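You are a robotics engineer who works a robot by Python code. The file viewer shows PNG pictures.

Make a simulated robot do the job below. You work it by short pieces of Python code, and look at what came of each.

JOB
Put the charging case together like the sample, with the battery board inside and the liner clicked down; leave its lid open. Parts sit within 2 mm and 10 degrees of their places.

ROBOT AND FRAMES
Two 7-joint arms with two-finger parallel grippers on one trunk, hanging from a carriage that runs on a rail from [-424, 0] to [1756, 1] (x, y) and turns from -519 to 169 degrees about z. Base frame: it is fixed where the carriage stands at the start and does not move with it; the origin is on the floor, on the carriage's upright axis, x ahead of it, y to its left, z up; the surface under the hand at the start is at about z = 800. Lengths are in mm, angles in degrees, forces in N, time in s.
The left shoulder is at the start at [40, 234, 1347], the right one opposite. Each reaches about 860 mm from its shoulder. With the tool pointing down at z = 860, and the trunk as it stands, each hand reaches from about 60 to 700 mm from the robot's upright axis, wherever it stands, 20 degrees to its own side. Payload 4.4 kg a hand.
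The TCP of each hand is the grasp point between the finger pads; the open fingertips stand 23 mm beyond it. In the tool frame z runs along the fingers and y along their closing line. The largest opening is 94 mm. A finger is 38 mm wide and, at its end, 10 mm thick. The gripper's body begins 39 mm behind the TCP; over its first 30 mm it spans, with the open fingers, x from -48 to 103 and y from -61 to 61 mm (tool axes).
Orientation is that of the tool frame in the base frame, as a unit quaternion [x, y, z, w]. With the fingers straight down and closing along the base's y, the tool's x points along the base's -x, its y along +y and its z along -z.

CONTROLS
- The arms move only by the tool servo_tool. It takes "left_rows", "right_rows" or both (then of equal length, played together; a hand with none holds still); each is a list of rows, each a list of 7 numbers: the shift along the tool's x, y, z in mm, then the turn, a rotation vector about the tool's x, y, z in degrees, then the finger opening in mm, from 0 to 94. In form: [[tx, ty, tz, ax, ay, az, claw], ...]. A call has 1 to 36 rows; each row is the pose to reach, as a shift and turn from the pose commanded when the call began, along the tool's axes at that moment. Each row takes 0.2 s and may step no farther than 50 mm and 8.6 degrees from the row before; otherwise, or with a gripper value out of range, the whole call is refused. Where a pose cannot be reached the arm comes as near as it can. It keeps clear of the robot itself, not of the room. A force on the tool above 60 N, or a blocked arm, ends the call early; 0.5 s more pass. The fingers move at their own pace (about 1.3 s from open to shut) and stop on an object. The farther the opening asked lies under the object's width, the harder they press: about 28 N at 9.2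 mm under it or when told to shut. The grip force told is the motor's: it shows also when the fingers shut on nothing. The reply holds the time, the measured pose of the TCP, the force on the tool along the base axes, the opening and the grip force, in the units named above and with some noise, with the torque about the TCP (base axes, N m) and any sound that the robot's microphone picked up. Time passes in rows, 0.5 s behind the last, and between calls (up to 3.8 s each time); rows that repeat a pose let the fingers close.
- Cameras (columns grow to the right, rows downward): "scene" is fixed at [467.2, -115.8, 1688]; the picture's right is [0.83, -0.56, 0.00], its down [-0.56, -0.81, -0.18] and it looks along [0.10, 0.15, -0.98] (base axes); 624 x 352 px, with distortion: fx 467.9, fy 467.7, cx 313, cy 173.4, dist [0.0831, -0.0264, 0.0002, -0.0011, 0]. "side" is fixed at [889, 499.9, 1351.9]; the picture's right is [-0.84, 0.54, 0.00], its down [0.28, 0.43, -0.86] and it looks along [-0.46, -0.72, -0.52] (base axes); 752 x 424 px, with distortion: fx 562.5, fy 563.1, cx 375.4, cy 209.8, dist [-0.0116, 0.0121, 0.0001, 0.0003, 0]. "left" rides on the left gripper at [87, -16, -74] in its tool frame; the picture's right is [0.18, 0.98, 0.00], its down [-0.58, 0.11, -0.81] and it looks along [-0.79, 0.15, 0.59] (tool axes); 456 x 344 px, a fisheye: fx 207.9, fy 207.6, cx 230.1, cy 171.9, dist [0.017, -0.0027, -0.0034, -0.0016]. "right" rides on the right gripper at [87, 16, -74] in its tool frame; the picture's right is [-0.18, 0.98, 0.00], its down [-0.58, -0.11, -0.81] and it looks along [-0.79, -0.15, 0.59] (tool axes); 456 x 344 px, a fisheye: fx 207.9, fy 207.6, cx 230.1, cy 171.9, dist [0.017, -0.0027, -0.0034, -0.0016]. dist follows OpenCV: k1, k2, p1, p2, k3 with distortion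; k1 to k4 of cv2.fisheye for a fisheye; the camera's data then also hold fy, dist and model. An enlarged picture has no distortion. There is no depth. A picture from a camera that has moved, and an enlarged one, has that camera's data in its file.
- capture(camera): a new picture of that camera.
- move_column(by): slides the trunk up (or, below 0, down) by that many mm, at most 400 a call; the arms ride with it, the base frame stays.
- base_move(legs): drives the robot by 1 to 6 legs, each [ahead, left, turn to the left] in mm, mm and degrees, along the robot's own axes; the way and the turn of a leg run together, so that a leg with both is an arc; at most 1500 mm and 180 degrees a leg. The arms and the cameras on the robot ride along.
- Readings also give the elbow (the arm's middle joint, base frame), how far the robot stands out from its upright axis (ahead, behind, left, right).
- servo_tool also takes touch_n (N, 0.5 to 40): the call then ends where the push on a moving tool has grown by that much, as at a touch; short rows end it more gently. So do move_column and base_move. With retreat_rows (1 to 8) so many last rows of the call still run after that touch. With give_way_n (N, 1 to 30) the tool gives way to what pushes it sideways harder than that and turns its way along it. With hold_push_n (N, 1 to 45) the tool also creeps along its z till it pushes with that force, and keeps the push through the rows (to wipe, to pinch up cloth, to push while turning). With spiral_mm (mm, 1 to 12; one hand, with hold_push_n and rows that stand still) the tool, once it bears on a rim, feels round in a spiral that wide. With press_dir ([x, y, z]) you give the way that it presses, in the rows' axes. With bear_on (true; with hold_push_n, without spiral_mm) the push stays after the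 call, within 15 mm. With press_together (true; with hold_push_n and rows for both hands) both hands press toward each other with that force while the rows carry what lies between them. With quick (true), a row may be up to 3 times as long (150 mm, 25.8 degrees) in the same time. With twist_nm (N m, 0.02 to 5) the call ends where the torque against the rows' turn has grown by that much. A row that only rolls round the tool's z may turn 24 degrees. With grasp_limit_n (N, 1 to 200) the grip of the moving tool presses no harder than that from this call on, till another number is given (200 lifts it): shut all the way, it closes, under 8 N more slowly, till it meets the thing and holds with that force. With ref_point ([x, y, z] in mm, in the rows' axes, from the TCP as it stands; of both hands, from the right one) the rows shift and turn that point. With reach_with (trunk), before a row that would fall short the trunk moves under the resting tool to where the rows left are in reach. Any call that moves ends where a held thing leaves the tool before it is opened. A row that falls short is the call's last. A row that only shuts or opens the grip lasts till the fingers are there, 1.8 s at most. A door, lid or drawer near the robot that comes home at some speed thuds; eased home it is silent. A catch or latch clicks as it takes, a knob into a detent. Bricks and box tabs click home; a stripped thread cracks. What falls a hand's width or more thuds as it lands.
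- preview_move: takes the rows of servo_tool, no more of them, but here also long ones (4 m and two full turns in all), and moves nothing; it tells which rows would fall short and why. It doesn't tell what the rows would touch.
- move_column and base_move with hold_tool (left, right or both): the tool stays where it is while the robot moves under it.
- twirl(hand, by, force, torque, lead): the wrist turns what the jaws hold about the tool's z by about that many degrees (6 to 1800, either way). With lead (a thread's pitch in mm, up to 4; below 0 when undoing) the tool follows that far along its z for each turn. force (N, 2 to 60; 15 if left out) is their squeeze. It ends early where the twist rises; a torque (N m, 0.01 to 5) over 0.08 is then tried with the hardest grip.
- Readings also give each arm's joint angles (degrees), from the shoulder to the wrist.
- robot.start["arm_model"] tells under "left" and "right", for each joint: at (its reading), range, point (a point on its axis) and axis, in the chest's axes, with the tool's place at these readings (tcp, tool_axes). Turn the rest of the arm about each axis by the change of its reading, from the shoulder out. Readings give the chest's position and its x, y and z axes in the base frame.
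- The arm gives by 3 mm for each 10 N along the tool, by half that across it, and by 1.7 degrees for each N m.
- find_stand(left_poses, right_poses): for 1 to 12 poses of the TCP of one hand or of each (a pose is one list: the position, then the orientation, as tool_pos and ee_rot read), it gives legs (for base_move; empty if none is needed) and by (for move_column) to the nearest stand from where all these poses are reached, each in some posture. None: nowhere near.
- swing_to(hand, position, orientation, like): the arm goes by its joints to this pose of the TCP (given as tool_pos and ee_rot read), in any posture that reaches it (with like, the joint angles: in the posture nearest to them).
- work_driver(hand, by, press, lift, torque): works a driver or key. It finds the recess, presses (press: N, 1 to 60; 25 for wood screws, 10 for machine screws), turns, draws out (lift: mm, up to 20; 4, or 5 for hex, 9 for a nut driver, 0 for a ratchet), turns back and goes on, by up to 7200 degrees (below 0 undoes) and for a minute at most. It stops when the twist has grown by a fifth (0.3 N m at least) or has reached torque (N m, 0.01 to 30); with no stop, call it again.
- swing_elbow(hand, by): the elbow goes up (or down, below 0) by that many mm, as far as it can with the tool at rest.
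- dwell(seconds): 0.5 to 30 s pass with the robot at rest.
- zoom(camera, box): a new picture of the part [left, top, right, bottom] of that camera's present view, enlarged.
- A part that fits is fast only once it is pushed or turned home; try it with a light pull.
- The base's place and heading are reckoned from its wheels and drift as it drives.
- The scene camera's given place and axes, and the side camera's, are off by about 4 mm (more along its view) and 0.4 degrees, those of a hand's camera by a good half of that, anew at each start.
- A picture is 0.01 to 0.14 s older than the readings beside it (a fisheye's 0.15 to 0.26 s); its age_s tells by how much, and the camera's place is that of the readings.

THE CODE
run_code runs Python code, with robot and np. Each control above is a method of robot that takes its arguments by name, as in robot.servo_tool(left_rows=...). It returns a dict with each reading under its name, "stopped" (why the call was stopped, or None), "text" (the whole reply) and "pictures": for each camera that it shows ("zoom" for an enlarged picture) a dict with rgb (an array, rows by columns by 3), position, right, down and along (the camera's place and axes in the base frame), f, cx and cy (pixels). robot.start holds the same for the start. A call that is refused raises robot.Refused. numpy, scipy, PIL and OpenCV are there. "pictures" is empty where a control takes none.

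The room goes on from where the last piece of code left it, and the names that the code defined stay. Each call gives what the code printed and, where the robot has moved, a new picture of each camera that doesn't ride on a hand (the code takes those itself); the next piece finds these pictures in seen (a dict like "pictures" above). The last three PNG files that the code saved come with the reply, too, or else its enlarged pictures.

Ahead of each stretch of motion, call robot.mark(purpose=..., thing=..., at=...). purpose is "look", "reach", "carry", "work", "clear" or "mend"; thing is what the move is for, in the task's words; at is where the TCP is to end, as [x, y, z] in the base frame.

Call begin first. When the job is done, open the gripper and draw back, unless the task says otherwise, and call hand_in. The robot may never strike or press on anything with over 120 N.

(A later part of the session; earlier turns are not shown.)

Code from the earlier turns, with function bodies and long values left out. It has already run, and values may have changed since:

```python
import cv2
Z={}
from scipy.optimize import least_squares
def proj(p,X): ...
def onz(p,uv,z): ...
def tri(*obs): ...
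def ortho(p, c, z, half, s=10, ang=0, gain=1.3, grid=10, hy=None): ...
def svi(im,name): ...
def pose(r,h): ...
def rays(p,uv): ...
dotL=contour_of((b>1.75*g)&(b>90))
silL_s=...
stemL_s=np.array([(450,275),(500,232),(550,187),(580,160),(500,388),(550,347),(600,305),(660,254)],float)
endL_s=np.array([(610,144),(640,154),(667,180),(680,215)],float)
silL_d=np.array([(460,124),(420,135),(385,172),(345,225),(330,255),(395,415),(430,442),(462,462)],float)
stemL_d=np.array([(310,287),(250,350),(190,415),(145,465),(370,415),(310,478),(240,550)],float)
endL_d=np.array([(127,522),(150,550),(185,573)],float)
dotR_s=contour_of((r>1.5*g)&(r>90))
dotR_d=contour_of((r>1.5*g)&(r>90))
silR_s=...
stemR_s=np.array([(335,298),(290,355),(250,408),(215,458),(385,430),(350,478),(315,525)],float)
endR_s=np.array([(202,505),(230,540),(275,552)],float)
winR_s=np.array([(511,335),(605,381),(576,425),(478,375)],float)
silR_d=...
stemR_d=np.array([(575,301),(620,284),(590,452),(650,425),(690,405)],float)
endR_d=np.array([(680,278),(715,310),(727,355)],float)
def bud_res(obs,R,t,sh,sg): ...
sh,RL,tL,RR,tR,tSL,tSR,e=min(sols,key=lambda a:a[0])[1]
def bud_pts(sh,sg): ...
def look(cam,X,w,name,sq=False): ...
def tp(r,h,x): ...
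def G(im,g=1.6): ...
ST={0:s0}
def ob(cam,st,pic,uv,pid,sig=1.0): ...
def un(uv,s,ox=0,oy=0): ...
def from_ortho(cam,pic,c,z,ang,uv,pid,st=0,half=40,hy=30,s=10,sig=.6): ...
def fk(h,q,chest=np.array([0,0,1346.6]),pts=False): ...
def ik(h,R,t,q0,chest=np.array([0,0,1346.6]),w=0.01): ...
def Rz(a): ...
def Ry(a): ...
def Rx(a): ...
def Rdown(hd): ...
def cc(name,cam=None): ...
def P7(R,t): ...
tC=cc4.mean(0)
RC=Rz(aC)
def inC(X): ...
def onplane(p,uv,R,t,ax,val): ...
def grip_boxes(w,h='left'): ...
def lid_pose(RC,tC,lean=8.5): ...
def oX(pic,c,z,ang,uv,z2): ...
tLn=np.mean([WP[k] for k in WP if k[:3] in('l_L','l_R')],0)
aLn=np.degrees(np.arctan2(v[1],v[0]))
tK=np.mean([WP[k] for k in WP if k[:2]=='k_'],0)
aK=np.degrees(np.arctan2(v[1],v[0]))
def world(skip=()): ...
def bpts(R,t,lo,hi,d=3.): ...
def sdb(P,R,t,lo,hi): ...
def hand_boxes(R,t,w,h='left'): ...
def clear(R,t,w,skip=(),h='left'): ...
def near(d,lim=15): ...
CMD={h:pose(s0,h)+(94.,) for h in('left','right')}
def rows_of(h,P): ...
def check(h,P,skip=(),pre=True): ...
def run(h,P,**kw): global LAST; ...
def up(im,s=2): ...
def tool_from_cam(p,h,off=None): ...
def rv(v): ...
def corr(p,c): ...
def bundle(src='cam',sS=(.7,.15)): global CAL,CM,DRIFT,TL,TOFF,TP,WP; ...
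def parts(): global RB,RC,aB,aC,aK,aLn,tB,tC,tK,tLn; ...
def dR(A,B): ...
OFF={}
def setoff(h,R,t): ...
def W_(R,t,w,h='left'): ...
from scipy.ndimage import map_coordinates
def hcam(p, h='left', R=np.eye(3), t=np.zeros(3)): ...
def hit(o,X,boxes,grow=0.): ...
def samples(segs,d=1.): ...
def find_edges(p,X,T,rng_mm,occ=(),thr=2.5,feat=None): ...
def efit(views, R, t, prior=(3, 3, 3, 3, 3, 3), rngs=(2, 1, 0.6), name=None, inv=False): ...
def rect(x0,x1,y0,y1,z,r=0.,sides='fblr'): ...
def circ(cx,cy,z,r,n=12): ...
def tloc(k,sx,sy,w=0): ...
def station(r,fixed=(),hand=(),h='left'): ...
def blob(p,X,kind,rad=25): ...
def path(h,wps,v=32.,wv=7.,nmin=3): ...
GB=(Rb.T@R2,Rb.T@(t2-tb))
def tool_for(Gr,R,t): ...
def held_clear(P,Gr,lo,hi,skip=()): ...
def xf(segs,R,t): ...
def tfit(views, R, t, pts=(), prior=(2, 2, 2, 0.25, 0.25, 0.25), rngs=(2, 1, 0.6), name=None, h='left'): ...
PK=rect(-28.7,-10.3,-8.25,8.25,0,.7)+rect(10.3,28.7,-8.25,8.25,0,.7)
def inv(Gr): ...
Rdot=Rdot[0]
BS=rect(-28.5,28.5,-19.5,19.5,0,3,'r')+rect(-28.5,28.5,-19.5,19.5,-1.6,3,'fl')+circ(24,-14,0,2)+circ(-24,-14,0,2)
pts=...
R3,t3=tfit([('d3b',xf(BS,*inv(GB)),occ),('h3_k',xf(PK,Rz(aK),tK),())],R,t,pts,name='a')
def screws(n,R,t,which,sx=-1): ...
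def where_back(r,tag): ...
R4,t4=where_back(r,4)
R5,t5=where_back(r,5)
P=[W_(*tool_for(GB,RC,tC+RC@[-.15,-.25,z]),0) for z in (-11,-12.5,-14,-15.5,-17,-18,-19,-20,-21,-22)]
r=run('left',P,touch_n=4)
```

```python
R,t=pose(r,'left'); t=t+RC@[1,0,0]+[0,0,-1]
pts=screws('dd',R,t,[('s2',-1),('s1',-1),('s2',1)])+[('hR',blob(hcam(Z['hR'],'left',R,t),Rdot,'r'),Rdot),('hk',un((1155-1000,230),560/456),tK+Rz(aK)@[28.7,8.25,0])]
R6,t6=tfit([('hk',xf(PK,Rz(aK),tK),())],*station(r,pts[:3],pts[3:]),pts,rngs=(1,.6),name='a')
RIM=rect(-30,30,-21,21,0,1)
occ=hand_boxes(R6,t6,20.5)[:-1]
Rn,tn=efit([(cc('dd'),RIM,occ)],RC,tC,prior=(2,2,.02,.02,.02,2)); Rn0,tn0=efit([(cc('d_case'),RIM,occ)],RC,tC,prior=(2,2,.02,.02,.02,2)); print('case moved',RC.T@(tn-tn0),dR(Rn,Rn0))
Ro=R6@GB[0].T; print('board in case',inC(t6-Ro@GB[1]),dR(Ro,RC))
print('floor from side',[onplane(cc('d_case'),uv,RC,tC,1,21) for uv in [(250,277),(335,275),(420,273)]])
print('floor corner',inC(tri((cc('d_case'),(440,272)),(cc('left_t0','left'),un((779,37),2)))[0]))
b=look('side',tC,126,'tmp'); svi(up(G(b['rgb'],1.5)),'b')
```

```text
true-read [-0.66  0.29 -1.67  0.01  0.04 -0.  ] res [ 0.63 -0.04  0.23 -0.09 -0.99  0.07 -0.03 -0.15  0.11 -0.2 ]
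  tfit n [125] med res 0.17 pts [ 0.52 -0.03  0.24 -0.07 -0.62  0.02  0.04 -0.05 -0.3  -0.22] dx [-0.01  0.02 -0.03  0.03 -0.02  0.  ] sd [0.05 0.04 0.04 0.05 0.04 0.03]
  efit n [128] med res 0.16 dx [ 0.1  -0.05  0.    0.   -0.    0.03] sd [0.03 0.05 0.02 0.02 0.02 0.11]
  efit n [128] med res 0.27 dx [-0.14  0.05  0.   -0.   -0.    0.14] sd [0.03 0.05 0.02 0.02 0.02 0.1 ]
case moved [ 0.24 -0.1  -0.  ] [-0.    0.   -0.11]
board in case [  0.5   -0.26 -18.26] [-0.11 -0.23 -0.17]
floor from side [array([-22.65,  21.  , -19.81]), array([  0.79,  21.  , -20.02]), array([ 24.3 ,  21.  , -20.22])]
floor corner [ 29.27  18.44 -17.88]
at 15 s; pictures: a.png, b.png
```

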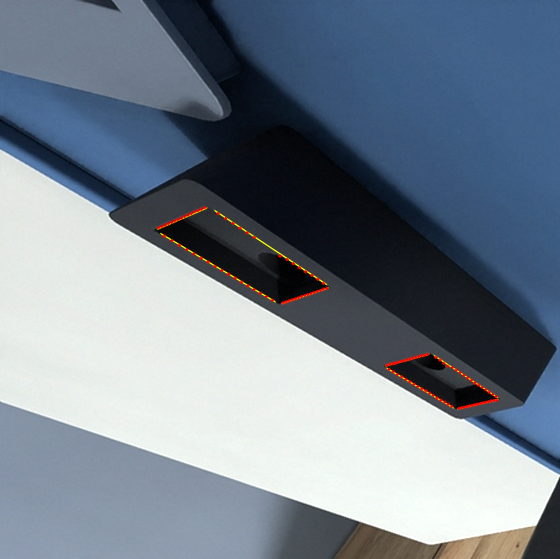

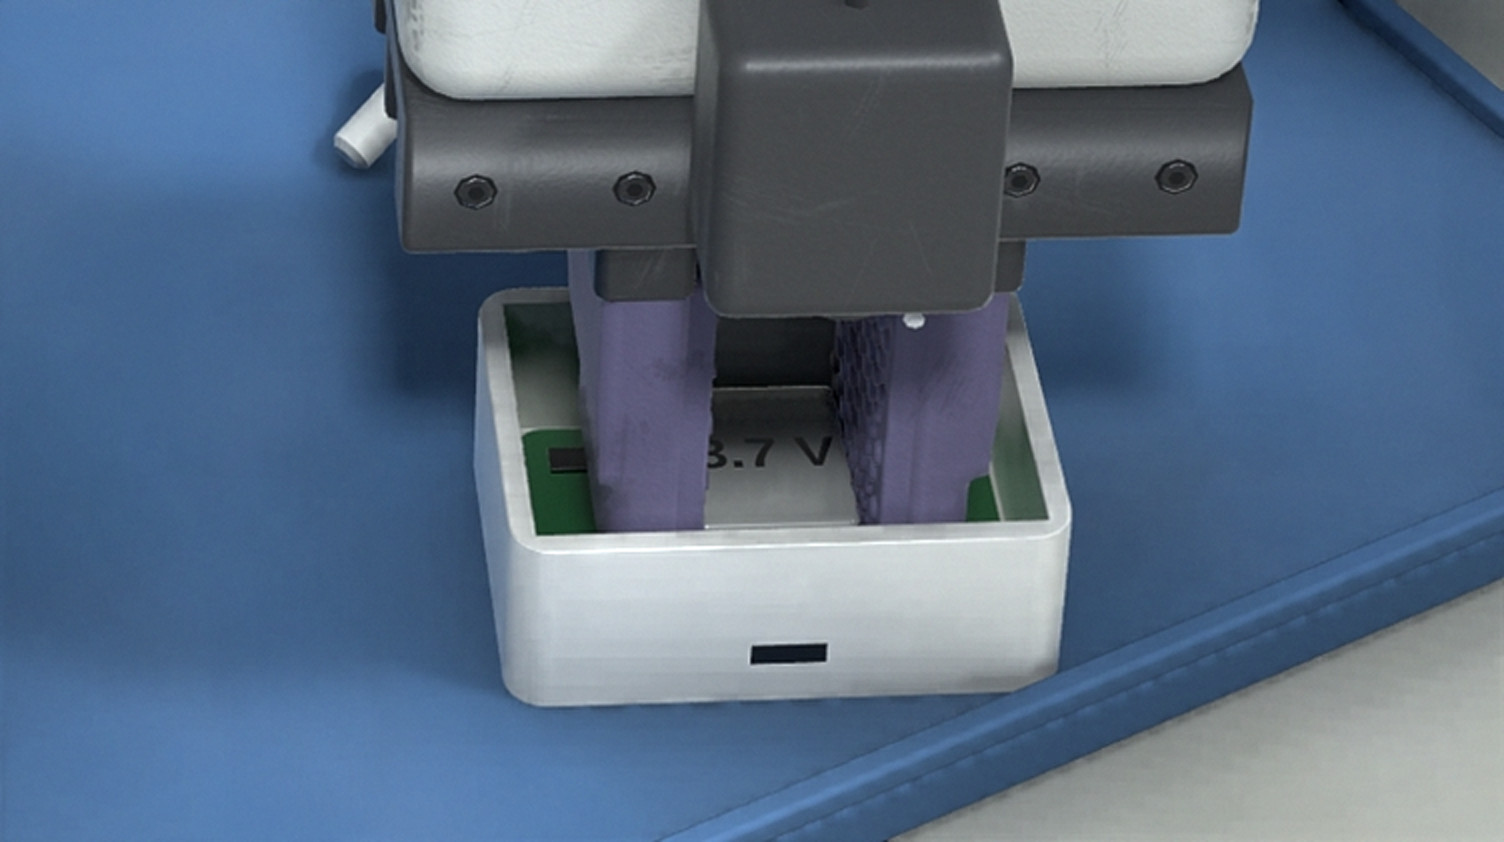

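```python
def recam(obs_raw): return [(k,rays(cc(n),uv)) for k,n,uv in obs_raw]
rawL=[('head','cL_s',silL_s),('stem','cL_s',stemL_s),('end','cL_s',endL_s),('dot','cL_s',dotL),('head','cL_d',silL_d),('stem','cL_d',stemL_d),('end','cL_d',endL_d)]
rawR=[('head','cR_s',silR_s),('stem','cR_s',stemR_s),('end','cR_s',endR_s),('dot','cR_s',dotR_s),('win','cR_s',winR_s),('head','cR_d',silR_d),('stem','cR_d',stemR_d),('end','cR_d',endR_d),('dot','cR_d',dotR_d)]
def budfit(obs,R0,t0,sg,prior=(20,5)):
    s=least_squares(lambda x:np.r_[bud_res(obs,rv(x[:3])@R0,t0+x[3:],sh,sg)/.15,x/np.repeat(prior,3)],np.zeros(6),diff_step=None,loss='soft_l1')
    print('  budfit rms',round(float(np.sqrt(np.mean(s.fun[:-6]**2)))*.15,3),'dx',s.x,'sd',np.sqrt(np.diag(np.linalg.inv(s.jac.T@s.jac)))); return rv(s.x[:3])@R0,t0+s.x[3:]
hL_=hcam(Z['h1_L'],'left',*TL[(1,'left')])
oh=[('head',rays(hL_,[un(u,2) for u in [(381,500),(405,455),(445,410),(490,396),(540,415),(600,460),(632,500),(630,548),(595,595),(540,626),(490,612),(440,578)]])),('stem',rays(hL_,[un(u,2) for u in [(365,505),(398,568)]]))]
RL,tL=budfit(recam(rawL)+oh,RL,tL+[2.7,.5,0],1); RR,tR=budfit(recam(rawR),RR,tR+[2.7,.4,0],-1); print('L',tL,RL[2],RL[:,2],'R',tR,RR[2],RR[:,2])
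print('rim',[onz(cc('cR_s'),uv,810) for uv in [(42,432),(350,255),(775,3),(660,172)]],tri((cc('cR_s'),(42,432)),(cc('cR_d'),(942,405))),tri((cc('cR_s'),(145,452)),(cc('cR_d'),(815,385))))
tC0=tC.copy(); tC=tC+RC@[.1,-.05,0]
_w0=world
def world(skip=()):
    W=_w0(skip)
    for k,R,t in [('budL',RL,tL),('budR',RR,tR)]:
        if k in W: W[k]=(R,t,(-9,-8,-20),(9,8,6.5))
    return W
def pick_pose(Rb,tb,Rt,loc): return Rt,tb-Rt@np.array(loc,float)
def Gof(Rb,tb,R,t): return Rb.T@R,Rb.T@(t-tb)
azR=np.degrees(np.arctan2(RR[1,2],RR[0,2])); seatR=tC+RC@[19.5,0,3.8]; seatL=tC+RC@[-19.5,0,3.8]; RK=Rz(aK); seatK=tK+RK@[-19.5,0,1.5]
def gR(roll,a=4,b=4,lean=0):
    Rt=rv(RR[:,2]*roll)@Rdown(azR); y=Rt[:,1]; x=np.cross(y,[0,0,-1]); x/=np.linalg.norm(x); Rt=np.c_[x,y,np.cross(x,y)]@Ry(-lean)
    return pick_pose(RR,tR,Rt,(-19+a,0,23-b))
for roll in (0,12,20,33):
    R,t=gR(roll); Gr=Gof(RR,tR,R,t); Rp,tp_=tool_for(Gr,RC,seatR+[0,0,4]); print('roll',roll,'y in bud',Gr[0][:,1],'z in bud',Gr[0][:,2],near(clear(R,t,25,('budR',)),12))
    for bx in (0,130):
        ch=np.array([bx,0,1347.]); print('   ',bx,*[np.round(np.r_[ik('left',A,B,np.array(q0),ch)]) for A,B,q0 in [(R,t,[30,15,-76,95,35,-95,-90.]),(Rp,tp_,[35,15,-50,70,70,-90,90.])]])
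print(robot.find_stand(left_poses=[P7(Rdown(234),(594,-104,836))])['text'],robot.find_stand(left_poses=[P7(Rdown(176.5)@Ry(22),(620,-12,848))])['text'],robot.find_stand(right_poses=[P7(Rdown(176.5)@Ry(22),(620,-12,848))])['text'])
R,t=gR(20); print(robot.find_stand(left_poses=[P7(R,t),P7(*tool_for(Gof(RR,tR,R,t),RC,seatR+[0,0,4]))])['text'])
```

```text
budfit rms 0.12 dx [ 1.53 -0.04 -0.21 -0.04  0.42 -0.21] sd [1.08 0.37 0.37 0.03 0.04 0.08]
  budfit rms 0.077 dx [-0.35  0.02 -0.22 -0.39 -0.11 -0.36] sd [0.58 0.24 0.29 0.03 0.03 0.05]
L [471.49 -63.62 814.83] [-0.01  0.9   0.43] [-0.89 -0.13  0.43] R [386.03  62.09 817.32] [-0.5  -0.78  0.36] [0.9  0.24 0.36]
rim [array([360.4 ,  72.41, 810.  ]), array([378.68,  71.27, 810.  ]), array([404.25,  70.02, 810.  ]), array([394.48,  65.85, 810.  ])] (array([360.44,  72.34, 810.29]), array([ 0., -0., -0.])) (array([364.22,  68.54, 810.37]), array([-0.13,  0.11,  0.04]))
roll 0 y in bud [ 0.84 -0.54  0.  ] z in bud [ 0.5   0.78 -0.36] {'rimF': 3.8, 'mat': 7.0}
    0 [  33.   22.  -72.   93.   38.  -85. -100.    0.] [  51.   -6.  -55.   10.   89. -107.   39.   22.]
    130 [ 24.  27. -78. 111.  29. -89. -88.   0.] [  28.   10.  -49.   61.   89. -109.   65.    0.]
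roll 12 y in bud [ 0.94 -0.35  0.  ] z in bud [ 0.33  0.87 -0.37] {'rimF': 2.5, 'mat': 2.7, 'lid': 6.1, 'table': 8.5}
    0 [ 35.  17. -73.  88.  38. -95. -95.   0.] [  49.   -5.  -43.   10.   84. -104.   44.    7.]
    130 [  25.   22.  -79.  106.   30. -100.  -83.    0.] [  23.   13.  -44.   68.   91. -101.   72.    0.]
roll 20 y in bud [ 0.98 -0.22 -0.  ] z in bud [ 0.2   0.9  -0.38] {'lid': -2.1, 'rimF': -0.4, 'mat': 0.1, 'table': 5.9}
    0 [  36.   14.  -74.   83.   38. -101.  -93.    0.] [  43.    1.  -38.   26.   86. -102.   56.    0.]
    130 [  26.   19.  -79.  102.   32. -107.  -80.    0.] [ 20.  15. -42.  73.  91. -95.  76.   0.]
roll 33 y in bud [ 1.  0. -0.] z in bud [-0.    0.91 -0.42] {'lid': -12.4, 'mat': -2.2, 'rimF': -2.1, 'table': 2.0}
    0 [  38.    8.  -74.   73.   39. -110.  -90.    0.] [ 33.   8. -36.  48.  89. -91.  71.   0.]
    130 [  29.   15.  -81.   94.   39. -115.  -73.    0.] [ 14.  18. -38.  82.  89. -84.  84.   0.]
legs: [[149.5, 0.1, 0.0]]
by: -200.0 legs: [[224.5, 0.1, 0.0]]
by: -100.0 legs: [[299.5, 0.2, 0.0]]
by: 0.0
legs: []
by: -300.0
at 15 s; pictures: scene, side
```

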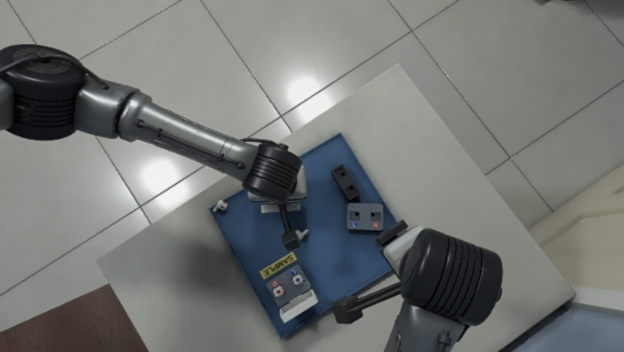

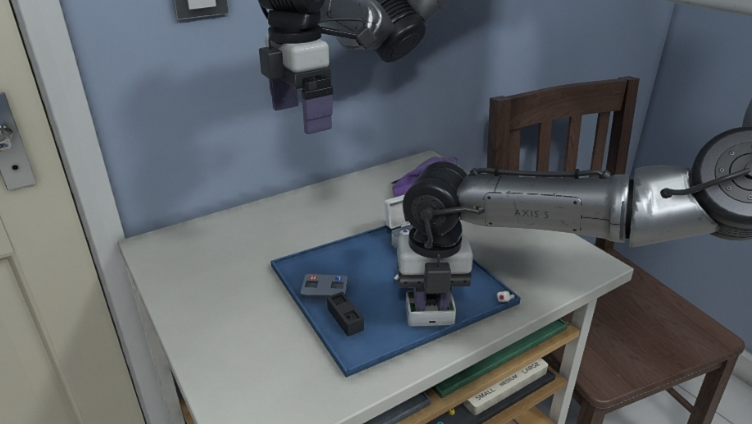

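```python
R,t,_=CMD['left']; f_=RC@[-.3,-1.6,0]
robot.mark(purpose='clear',thing='battery board',at=[float(x) for x in t+[0,0,75]])
P=[(R,t,25.)]+[(R,t+f_*min(1,k)+[0,0,z],25.) for k,z in [(.8,2),(1,8),(1,20),(1,38),(1,58),(1,71),(1,75)]]
r=run('left',P)
b=look('side',tC,126,'tmp'); svi(up(G(b['rgb'],1.5)),'b')
for bx in (180,220):
  ch=np.array([bx,0,1347.]); R,t=gR(10); Rp,tp_=tool_for(Gof(RR,tR,R,t),RC,seatR+[0,0,4])
  for A,B,q0 in [(R,t,[30,15,-76,95,35,-95,-90.]),(R,t+[0,30,80],[30,15,-76,95,35,-95,-90.]),(Rp,tp_,[35,15,-50,70,70,-90,90.]),(Rdown(234),np.array((594,-104,836)),[40,10,-70,70,40,-85,115.]),(Rdown(187.5)@Ry(-38),np.array((465,-65,838)),[40,10,-70,70,40,-85,70.]),(Rdown(176.5)@Ry(26),np.array((620,-12,848)),[40,10,-70,70,40,-85,60.])]:
    print(bx,np.round(np.r_[ik('left',A,B,np.array(q0),ch)]))
```

```text
stopped: None | pos [492.8  24.  912.5] err [-0.26 -0.33  0.  ] rot err [-0.18 -0.37 -0.  ] | F [0.5, 0.2, -0.5] T [-0.03, -0.01, -0.01] w 24.5 g 0.0 | q [43.9, 13.5, -67.2, 82.8, 44.5, -91.2, 118.9] chest [1.0, 0.5, 1347.2]
  > left joints allow a turn about the tool's z of: [310.0, -80.0]
180 [  21.   24.  -81.  112.   26. -100.  -79.    0.]
180 [  23.   29.  -78.  127.   32. -111.  -76.    0.]
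180 [ 18.  17. -47.  78.  91. -99.  75.   0.]
180 [ 37.  -3. -74.  69.  35. -84. 121.   0.]
180 [ 26.   7. -95.  96. -12. -96. 101.   0.]
180 [ 41.   2. -65.  59.  57. -98.  47.   0.]
220 [  18.   25.  -84.  115.   22. -101.  -76.    0.]
220 [  20.   29.  -81.  131.   28. -112.  -73.    0.]
220 [ 14.  20. -48.  85.  91. -96.  77.   0.]
220 [ 34.  -1. -76.  76.  33. -87. 126.   0.]
220 [ 23.   6. -98.  99. -15. -99. 103.   0.]
220 [ 37.   5. -67.  70.  57. -99.  53.   0.]
at 17 s; pictures: scene, side, b.png
```

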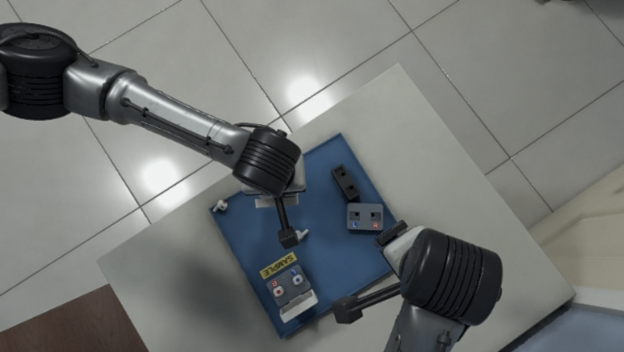

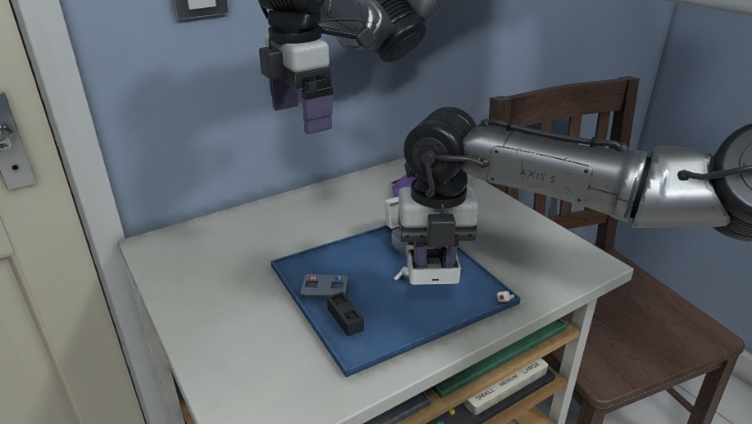

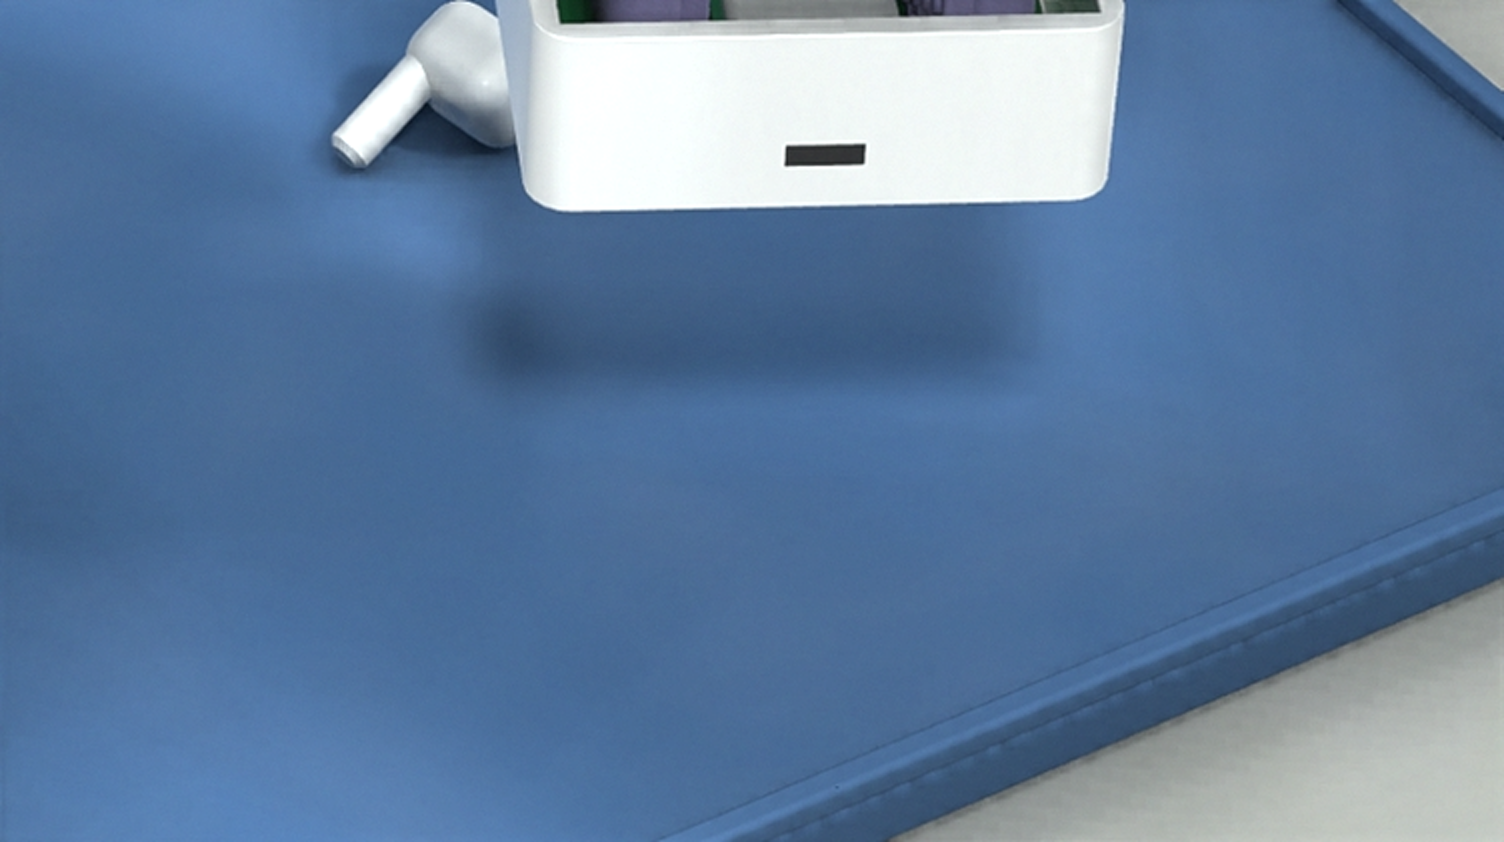

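```python
R,t=pose(r,'left')
b=look('side',t+[0,0,-5],126,'m1'); svi(up(G(b['rgb'],1.5)),'b')
p=robot.capture(camera='left')['pictures']['left']; q=robot.capture(camera='right')['pictures']['right']; svi(np.hstack([up(p['rgb']),up(q['rgb'])]),'a')
c=look('scene',t+RC@[0,25,0],104,'m2'); svi(up(G(c['rgb'],1.3)),'c')
```

```text
at 17 s; pictures: b.png, a.png, c.png
```

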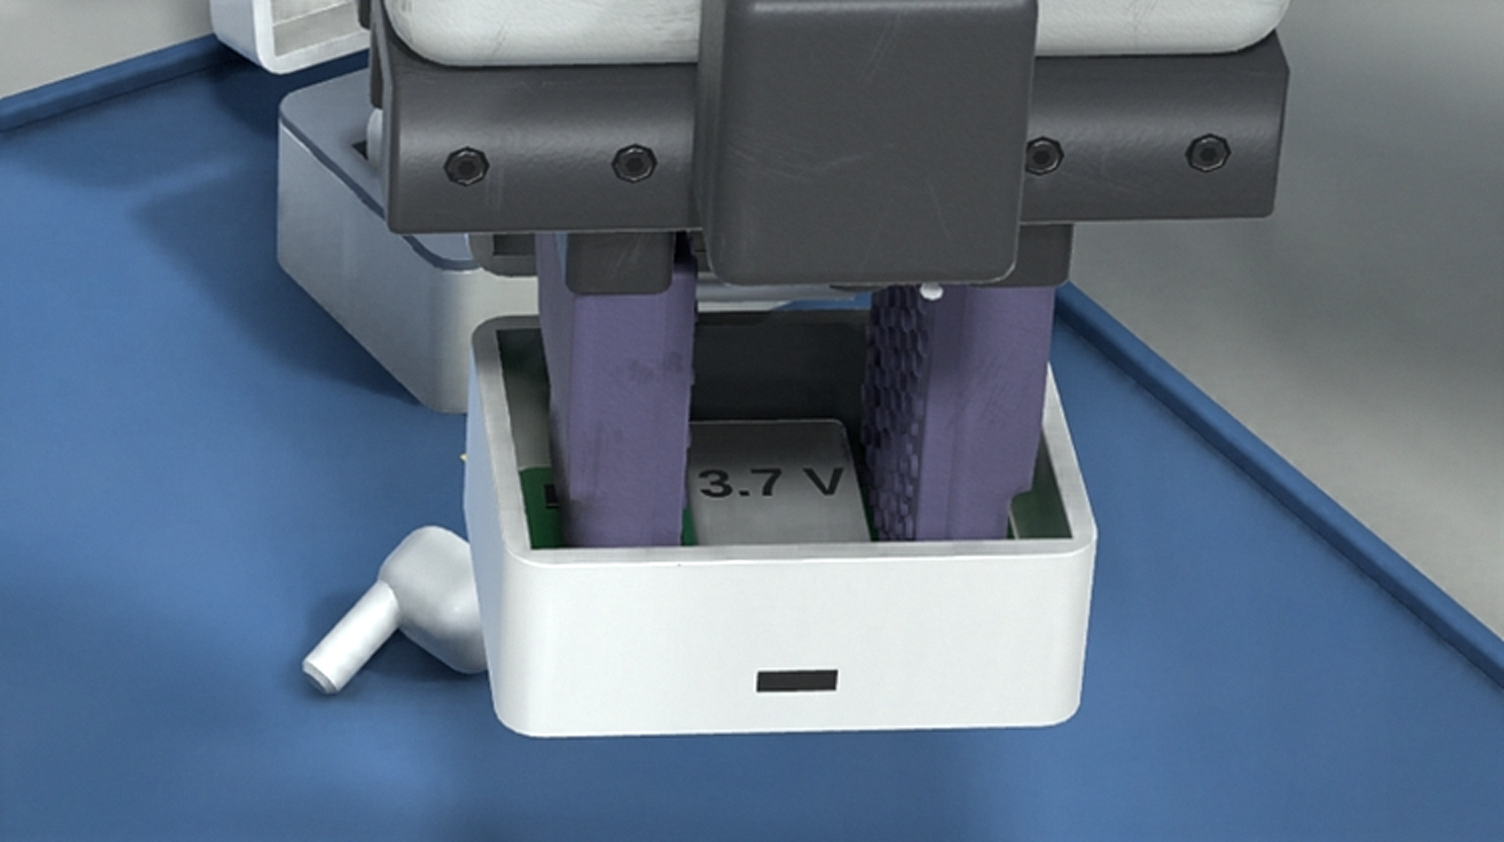

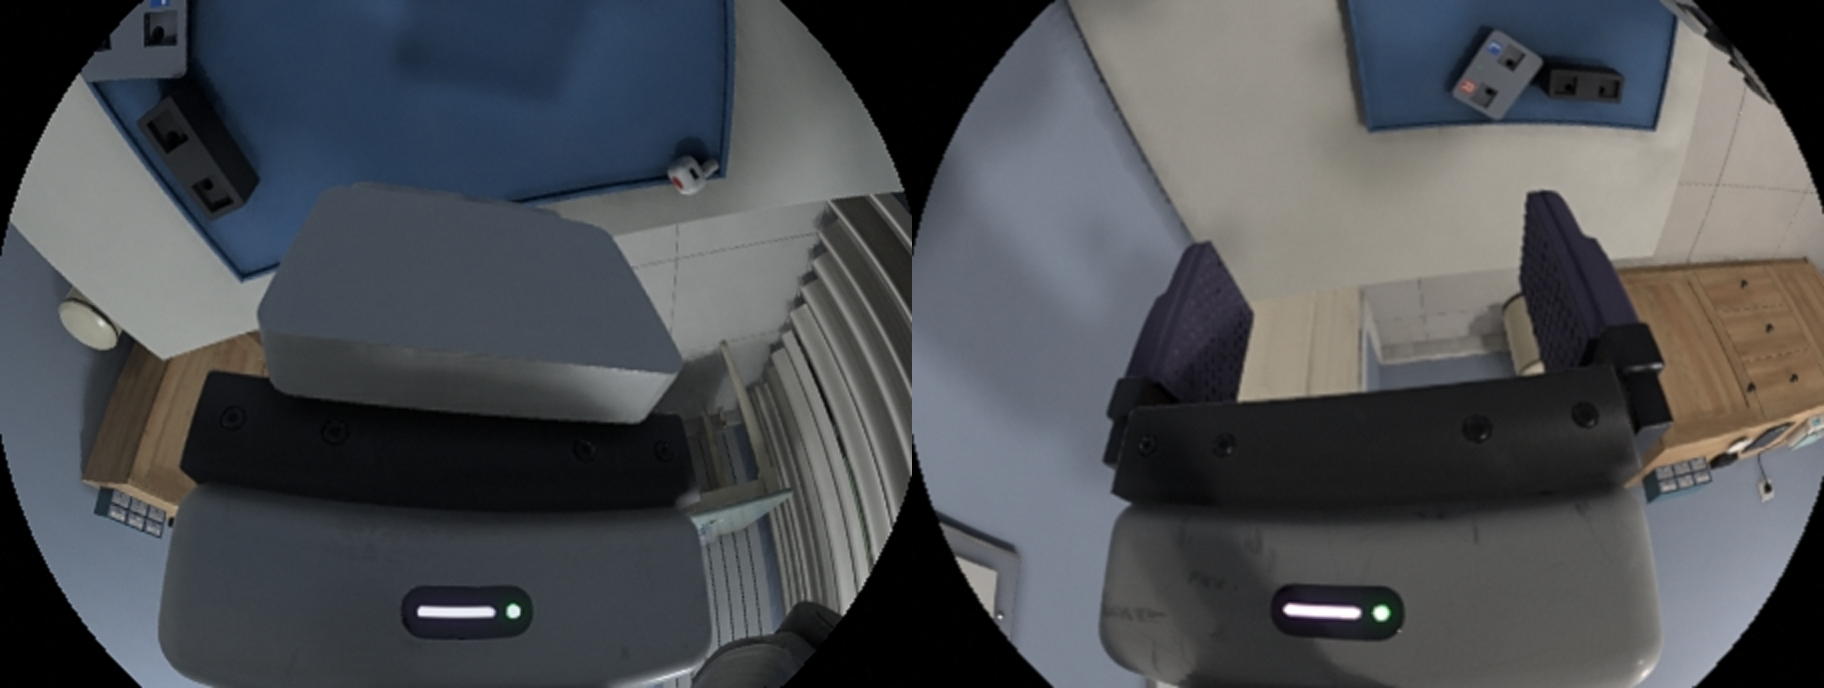

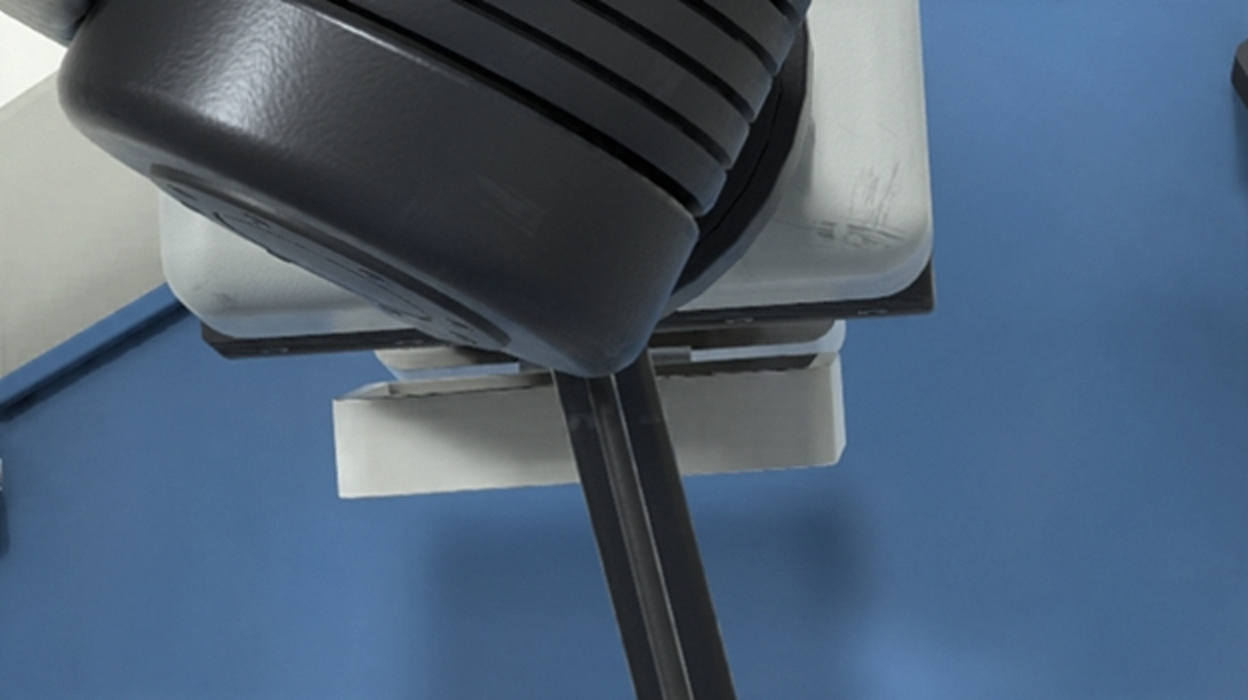

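```python
R,t,_=CMD['left']; d=np.array([14,-3,0.])
robot.mark(purpose='mend',thing='charging case',at=[float(x) for x in t+d-[0,0,75]])
r=run('left',path('left',[(R,t+d-[0,0,67],25)],v=14))
R,t,_=CMD['left']
r=run('left',[(R,t-[0,0,z],25.) for z in (2,4,5.5,6.5,7.5,8.5,9.5,10.5,11.5,12.5)],touch_n=2.5)
b=look('side',tC+d,126,'m1'); svi(up(G(b['rgb'],1.5)),'b')
```

```text
stopped: None | pos [507.2  22.  845.3] err [ 0.14  0.67 -0.2 ] rot err [-0.18 -0.37  0.1 ] | F [-1.0, -0.1, -0.3] T [0.0, 0.0, 0.01] w 24.5 g 0.0 | q [42.5, 9.3, -69.4, 68.3, 42.7, -81.2, 113.5] chest [1.0, 0.5, 1347.6]
  > left joints allow a turn about the tool's z of: [300.0, -80.0]
stopped: stopped in row 8 (left hand): the force on the tool changed by as much as was asked; the commanded pose now lies on the row's line, as far along as the tool got | pos [507.4  22.1 836.6] err [0.34 0.77 3.6 ] rot err [-0.28 -0.43  0.1 ] | F [-0.5, 0.1, -0.2] T [-0.02, 0.0, -0.02] w 24.5 g 0.0 | q [42.1, 8.8, -69.4, 66.8, 42.4, -80.1, 112.8] chest [1.0, 0.6, 1347.6]
  > left joints allow a turn about the tool's z of: [300.0, -80.0]
  > stopped in row 8 (left hand): the force on the tool changed by as much as was asked; the commanded pose now lies on the row's line, as far along as the tool got
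at 21 s; pictures: scene, side, b.png
```

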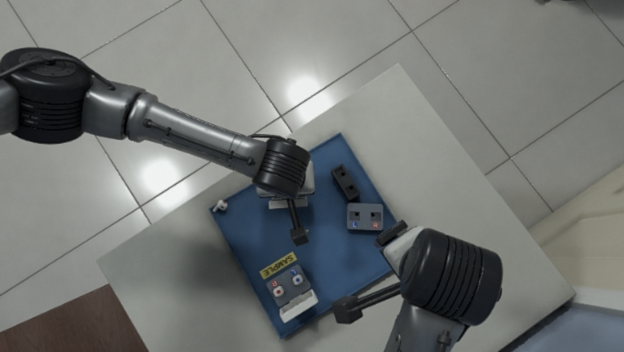

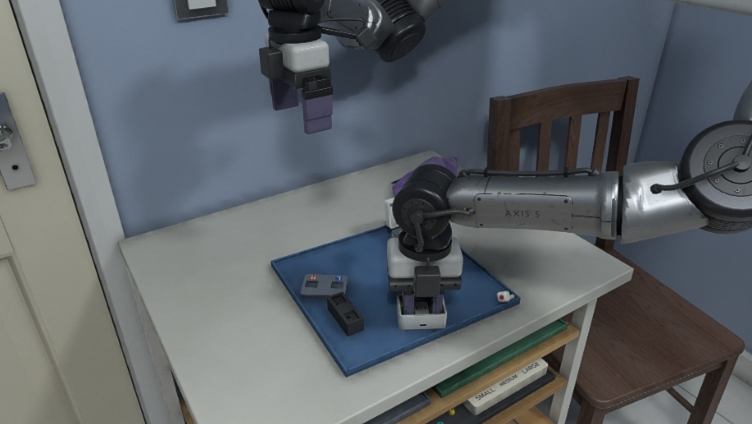

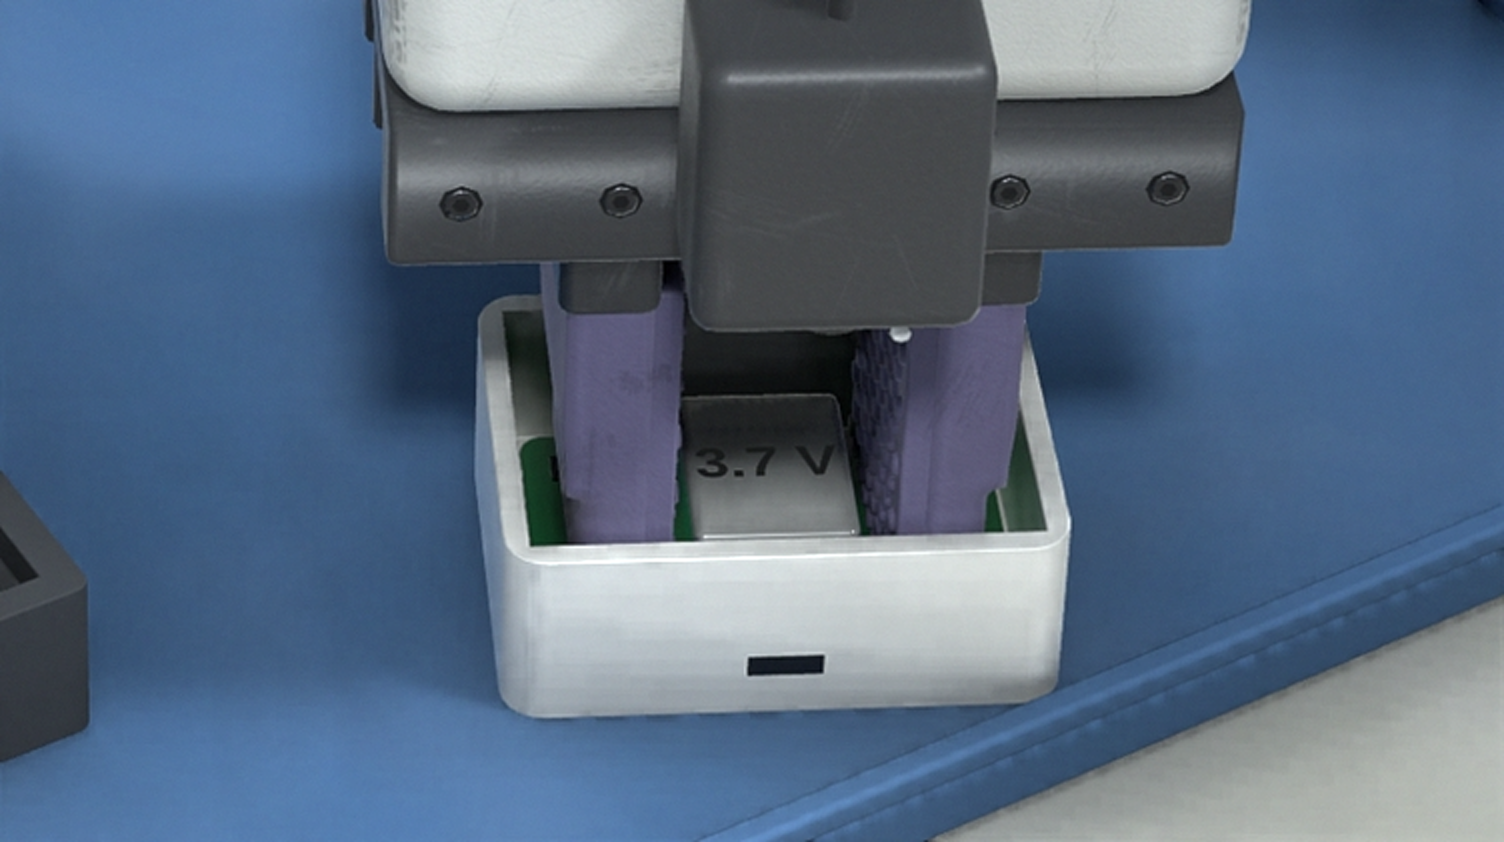

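```python
R,t,_=CMD['left']; f_=RC@[0,-.6,0]
robot.mark(purpose='clear',thing='battery board',at=[float(x) for x in t+[0,0,75]])
r=run('left',[(R,t,21.9)]+[(R,t+f_*k+[0,0,z],21.9) for k,z in [(.6,1.5),(1,5),(1,9),(1,10)]])
b=look('side',tC+d,126,'m2'); svi(up(G(b['rgb'],1.5)),'b')
occ=hand_boxes(*pose(r,'left'),24)[:-1]
for n in('m1','m2'): Rn,tn=efit([(cc(n),RIM,occ)],RC,tC+d+RC@[0,-1,0],prior=(3,3,.02,.02,.02,2)); print(tn)
```

```text
stopped: None | pos [507.5  23.4 847.3] err [-0.2   0.78  0.7 ] rot err [-0.18 -0.37  0.1 ] | F [-0.3, 0.5, 0.3] T [-0.01, 0.01, 0.0] w 21.6 g 0.1 | q [42.4, 9.5, -69.0, 68.8, 42.6, -81.6, 113.4] chest [1.0, 0.6, 1347.6]
  > left joints allow a turn about the tool's z of: [300.0, -90.0]
  efit n [120] med res 0.23 dx [-0.04 -0.73  0.    0.   -0.   -0.09] sd [0.03 0.04 0.02 0.02 0.02 0.09]
[507.52  23.06 830.72]
  efit n [135] med res 0.28 dx [-0.07 -0.71  0.    0.   -0.   -0.  ] sd [0.03 0.04 0.02 0.02 0.02 0.09]
[507.53  23.02 830.72]
at 23 s; pictures: scene, side, b.png
```

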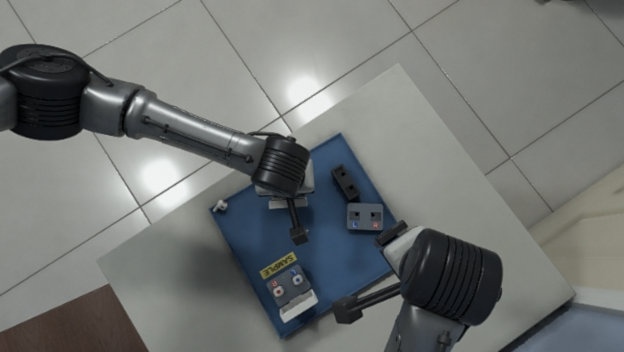

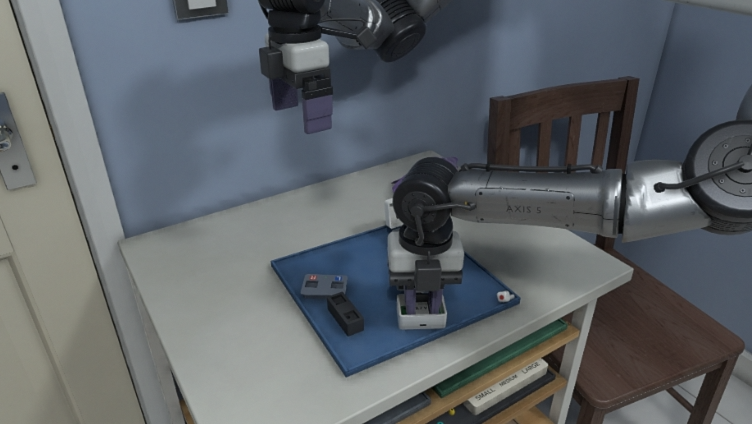

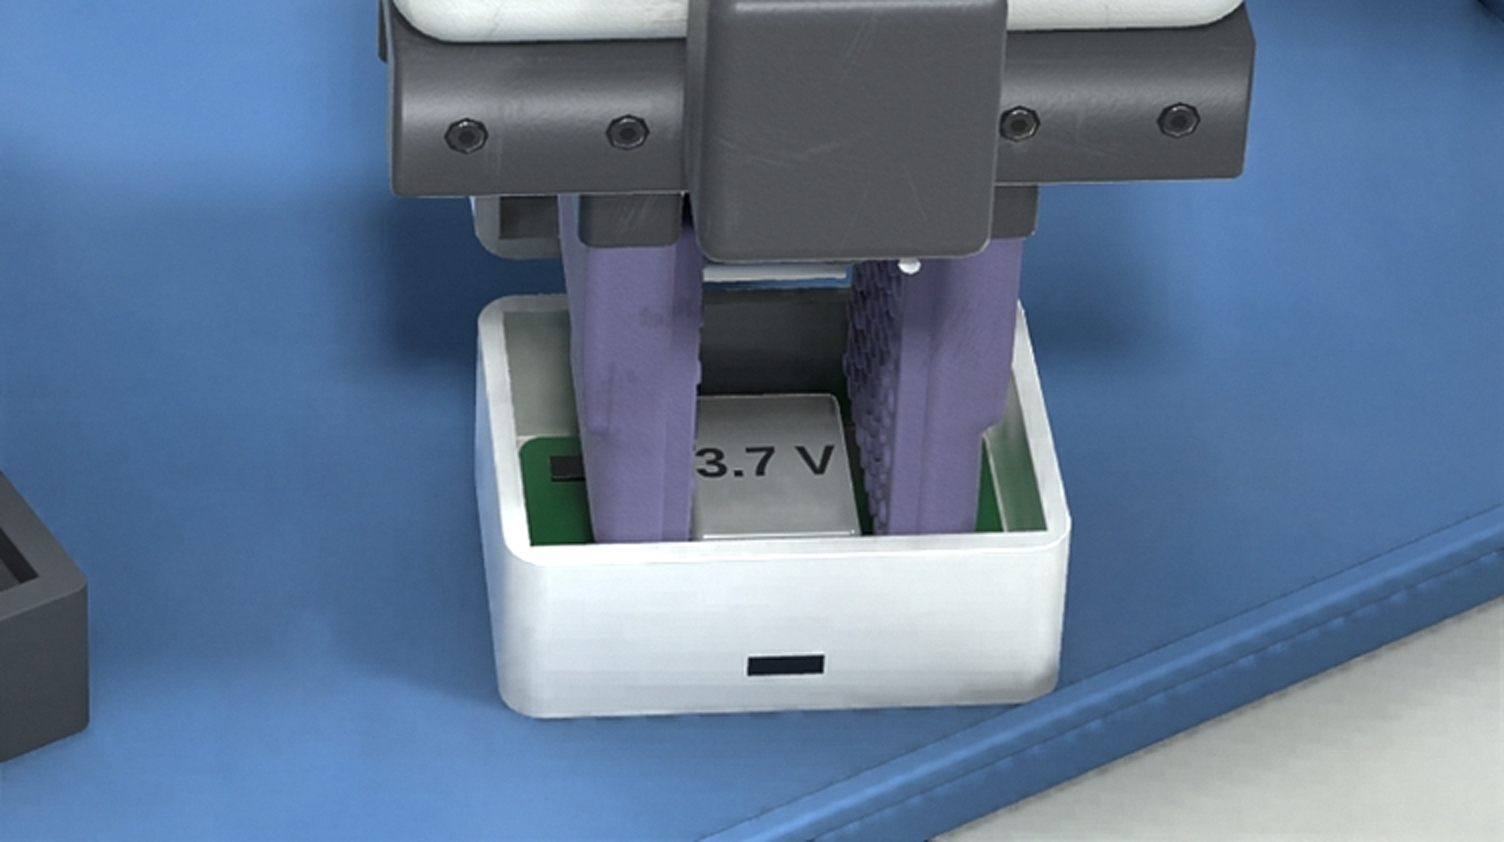

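```python
RC,tC=Rn,tn; aC=np.degrees(np.arctan2(RC[1,0],RC[0,0])); RC=Rz(aC)
R,t,_=CMD['left']
r=run('left',path('left',[(R,t+[0,0,24],21.9),(R,t+[3,2,72],40)],v=22))
robot.mark(purpose='reach',thing='liner',at=[float(x) for x in tLn+[0,0,19]])
r=robot.base_move(legs=[[200,0,0]],hold_tool='left'); print(r['text']); LAST=r
CMD['left']=pose(r,'left')+(40.,); CMD['right']=pose(r,'right')+(94.,)
P=path('left',[(Rdown(236),tLn+[-12,25,92],70),(Rdown(aLn+270),tLn+[0,0,42],76)],v=26); check('left',P)
```

```text
stopped: None | pos [509.9  23.9 919.5] err [-0.8  -0.72  0.9 ] rot err [-0.13 -0.47  0.51] | F [-0.5, 0.6, -0.2] T [0.01, -0.02, 0.0] w 39.6 g 0.0 | q [45.1, 12.2, -65.8, 79.6, 44.7, -91.5, 117.0] chest [1.0, 0.6, 1347.6]
  > left joints allow a turn about the tool's z of: [300.0, -90.0]
t: 29.1
left_tool_pos: [511.5, 24.1, 918.8]
left_ee_rot: [-0.5, 0.866, -0.001, 0.004]
left_ft_force: [-0.2, -0.2, 0.6]
left_torque: [0.02, 0.0, 0.0]
left_width: 39.6
left_grasp_force: 0.1
left_joint angles: [30.9, 20.8, -74.1, 114.5, 35.7, -101.2, 139.6]
left_elbow: [435.9, 336.9, 1039.8]
right_tool_pos: [770.3, -198.8, 1070.6]
right_ee_rot: [0.0, 1.0, -0.001, 0.0]
right_ft_force: [0.6, -0.2, -0.7]
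right_torque: [0.02, 0.03, -0.01]
right_width: 94.2
right_grasp_force: 0.0
right_joint angles: [44.9, 21.9, -34.7, 89.5, 43.1, -115.1, 35.4]
right_elbow: [508.3, -356.7, 1114.0]
trunk travel left (down, up): [-484.0, 286.0]
robot x, y, heading: [204.3, 0.7, -0.0]
stands out: [624.0, 94.0, 407.0, 438.0]
chest position: [202.5, 0.3, 1346.4]
chest axes: [[1.0, 0.0, 0.0003], [0.0, 1.0, 0.0], [-0.0003, 0.0, 1.0]]
11 rows; max step 26.9 clear {'lid': 12.0, 'block': 14.1, 'liner': 19.6}
every row is in reach
at 29 s; pictures: scene, side
```

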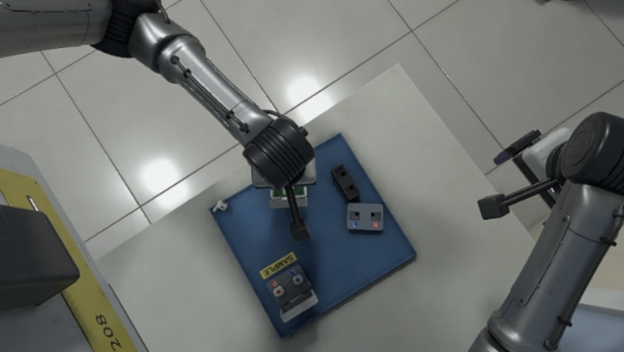

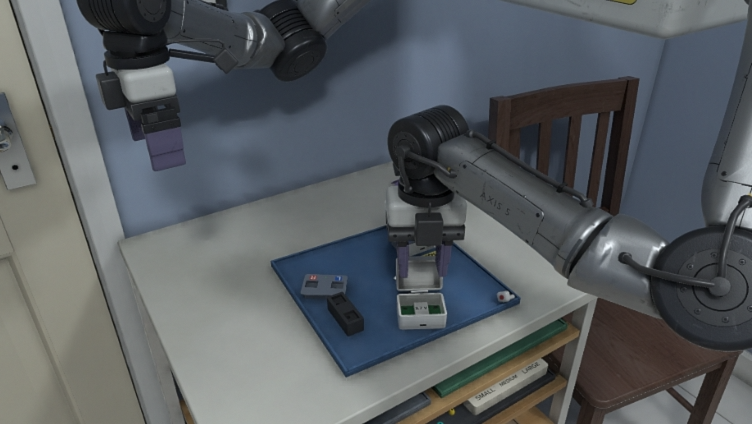

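```python
P=path('left',[(Rdown(236),tLn+[-12,25,95],70),(Rdown(aLn+270),tLn+[0,0,38],75)],v=26)
r=run('left',P); R,t=pose(r,'left')
LAB=rect(-24.5,-14.5,-20.5,-10.5,0,.7)+rect(14.5,24.5,-20.5,-10.5,0,.7); OUT=rect(-33,33,-24,24,0,5)
def where(r,world_views,which=(('s2',-1),('s1',-1),('s2',1)),sx=-1,name='a',extra=()):
    R,t=pose(r,'left'); look('side',t+R@[0,0,-20],150,'dd'); V=[]
    for i,(X,wd,segs) in enumerate(world_views): look('left',X,wd,'hv%d'%i,True); V.append(('hv%d'%i,segs,hand_boxes(R,t,r['left_width']+1)[:-1]))
    Rq,tq=R,t
    for rg in [(2.5,1.2),(1,.6)]:
        pts=screws('dd',Rq,tq,which,sx)+list(extra); Rq,tq=tfit(V,Rq,tq,pts,rngs=rg,name=name)
    print('true-read',tq-t,dR(Rq,R),'true-cmd',tq-CMD['left'][1],dR(Rq,CMD['left'][0])); return Rq,tq
R7,t7=where(r,[(tLn,135,xf(PK+LAB,Rz(aLn),tLn))])
print('tool in liner',Rz(aLn).T@(t7-tLn),dR(R7,Rdown(aLn+270)))
look('scene',tC,104,'sC'); look('side',tC,126,'dC')
RC,tC=efit([(cc('sC'),RIM,()),(cc('dC'),RIM,())],RC,tC,prior=(2,2,.2,.02,.02,2),name='b'); aC=np.degrees(np.arctan2(RC[1,0],RC[0,0])); RC=Rz(aC); print('case',tC,aC)
svi(ortho(cc('sC'),tC,tC[2]-18.4,40,ang=aC,hy=30,gain=2),'c')
```

```text
stopped: None | pos [ 592.  -104.3  854.2] err [-1.8  -0.07 -1.33] rot err [ 0.1   0.05 -0.1 ] | F [0.2, -0.6, 0.4] T [0.04, 0.01, -0.01] w 74.4 g 0.1 | q [36.9, -1.0, -76.0, 76.3, 35.4, -88.0, 125.3] chest [202.2, 0.3, 1346.8]
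  > left joints allow a turn about the tool's z of: [320.0, -60.0]
  tfit n [183] med res 0.27 pts [ 0.32 -0.16 -0.34  0.02 -0.05  0.03] dx [ 1.11  0.61 -0.44 -0.16  0.1   0.14] sd [0.04 0.06 0.15 0.14 0.09 0.1 ]
  tfit n [183] med res 0.19 pts [ 0.29 -0.05 -0.45 -0.08  0.08  0.06] dx [-0.02 -0.04  0.06 -0.04  0.03  0.05] sd [0.04 0.05 0.15 0.14 0.09 0.1 ]
true-read [ 1.09  0.58 -0.38] [-0.2   0.13  0.19] true-cmd [-0.71  0.51 -1.71] [-0.1   0.18  0.09]
tool in liner [-0.88 -0.   36.29] [-0.1   0.18  0.09]
  efit n [196, 196] med res 0.25 dx [ 0.1  -0.12  0.06 -0.01 -0.01 -0.15] sd [0.02 0.02 0.03 0.02 0.02 0.05]
case [507.51  23.18 830.78] 149.80959270790868
at 32 s; pictures: scene, side, a.png, c.png
```

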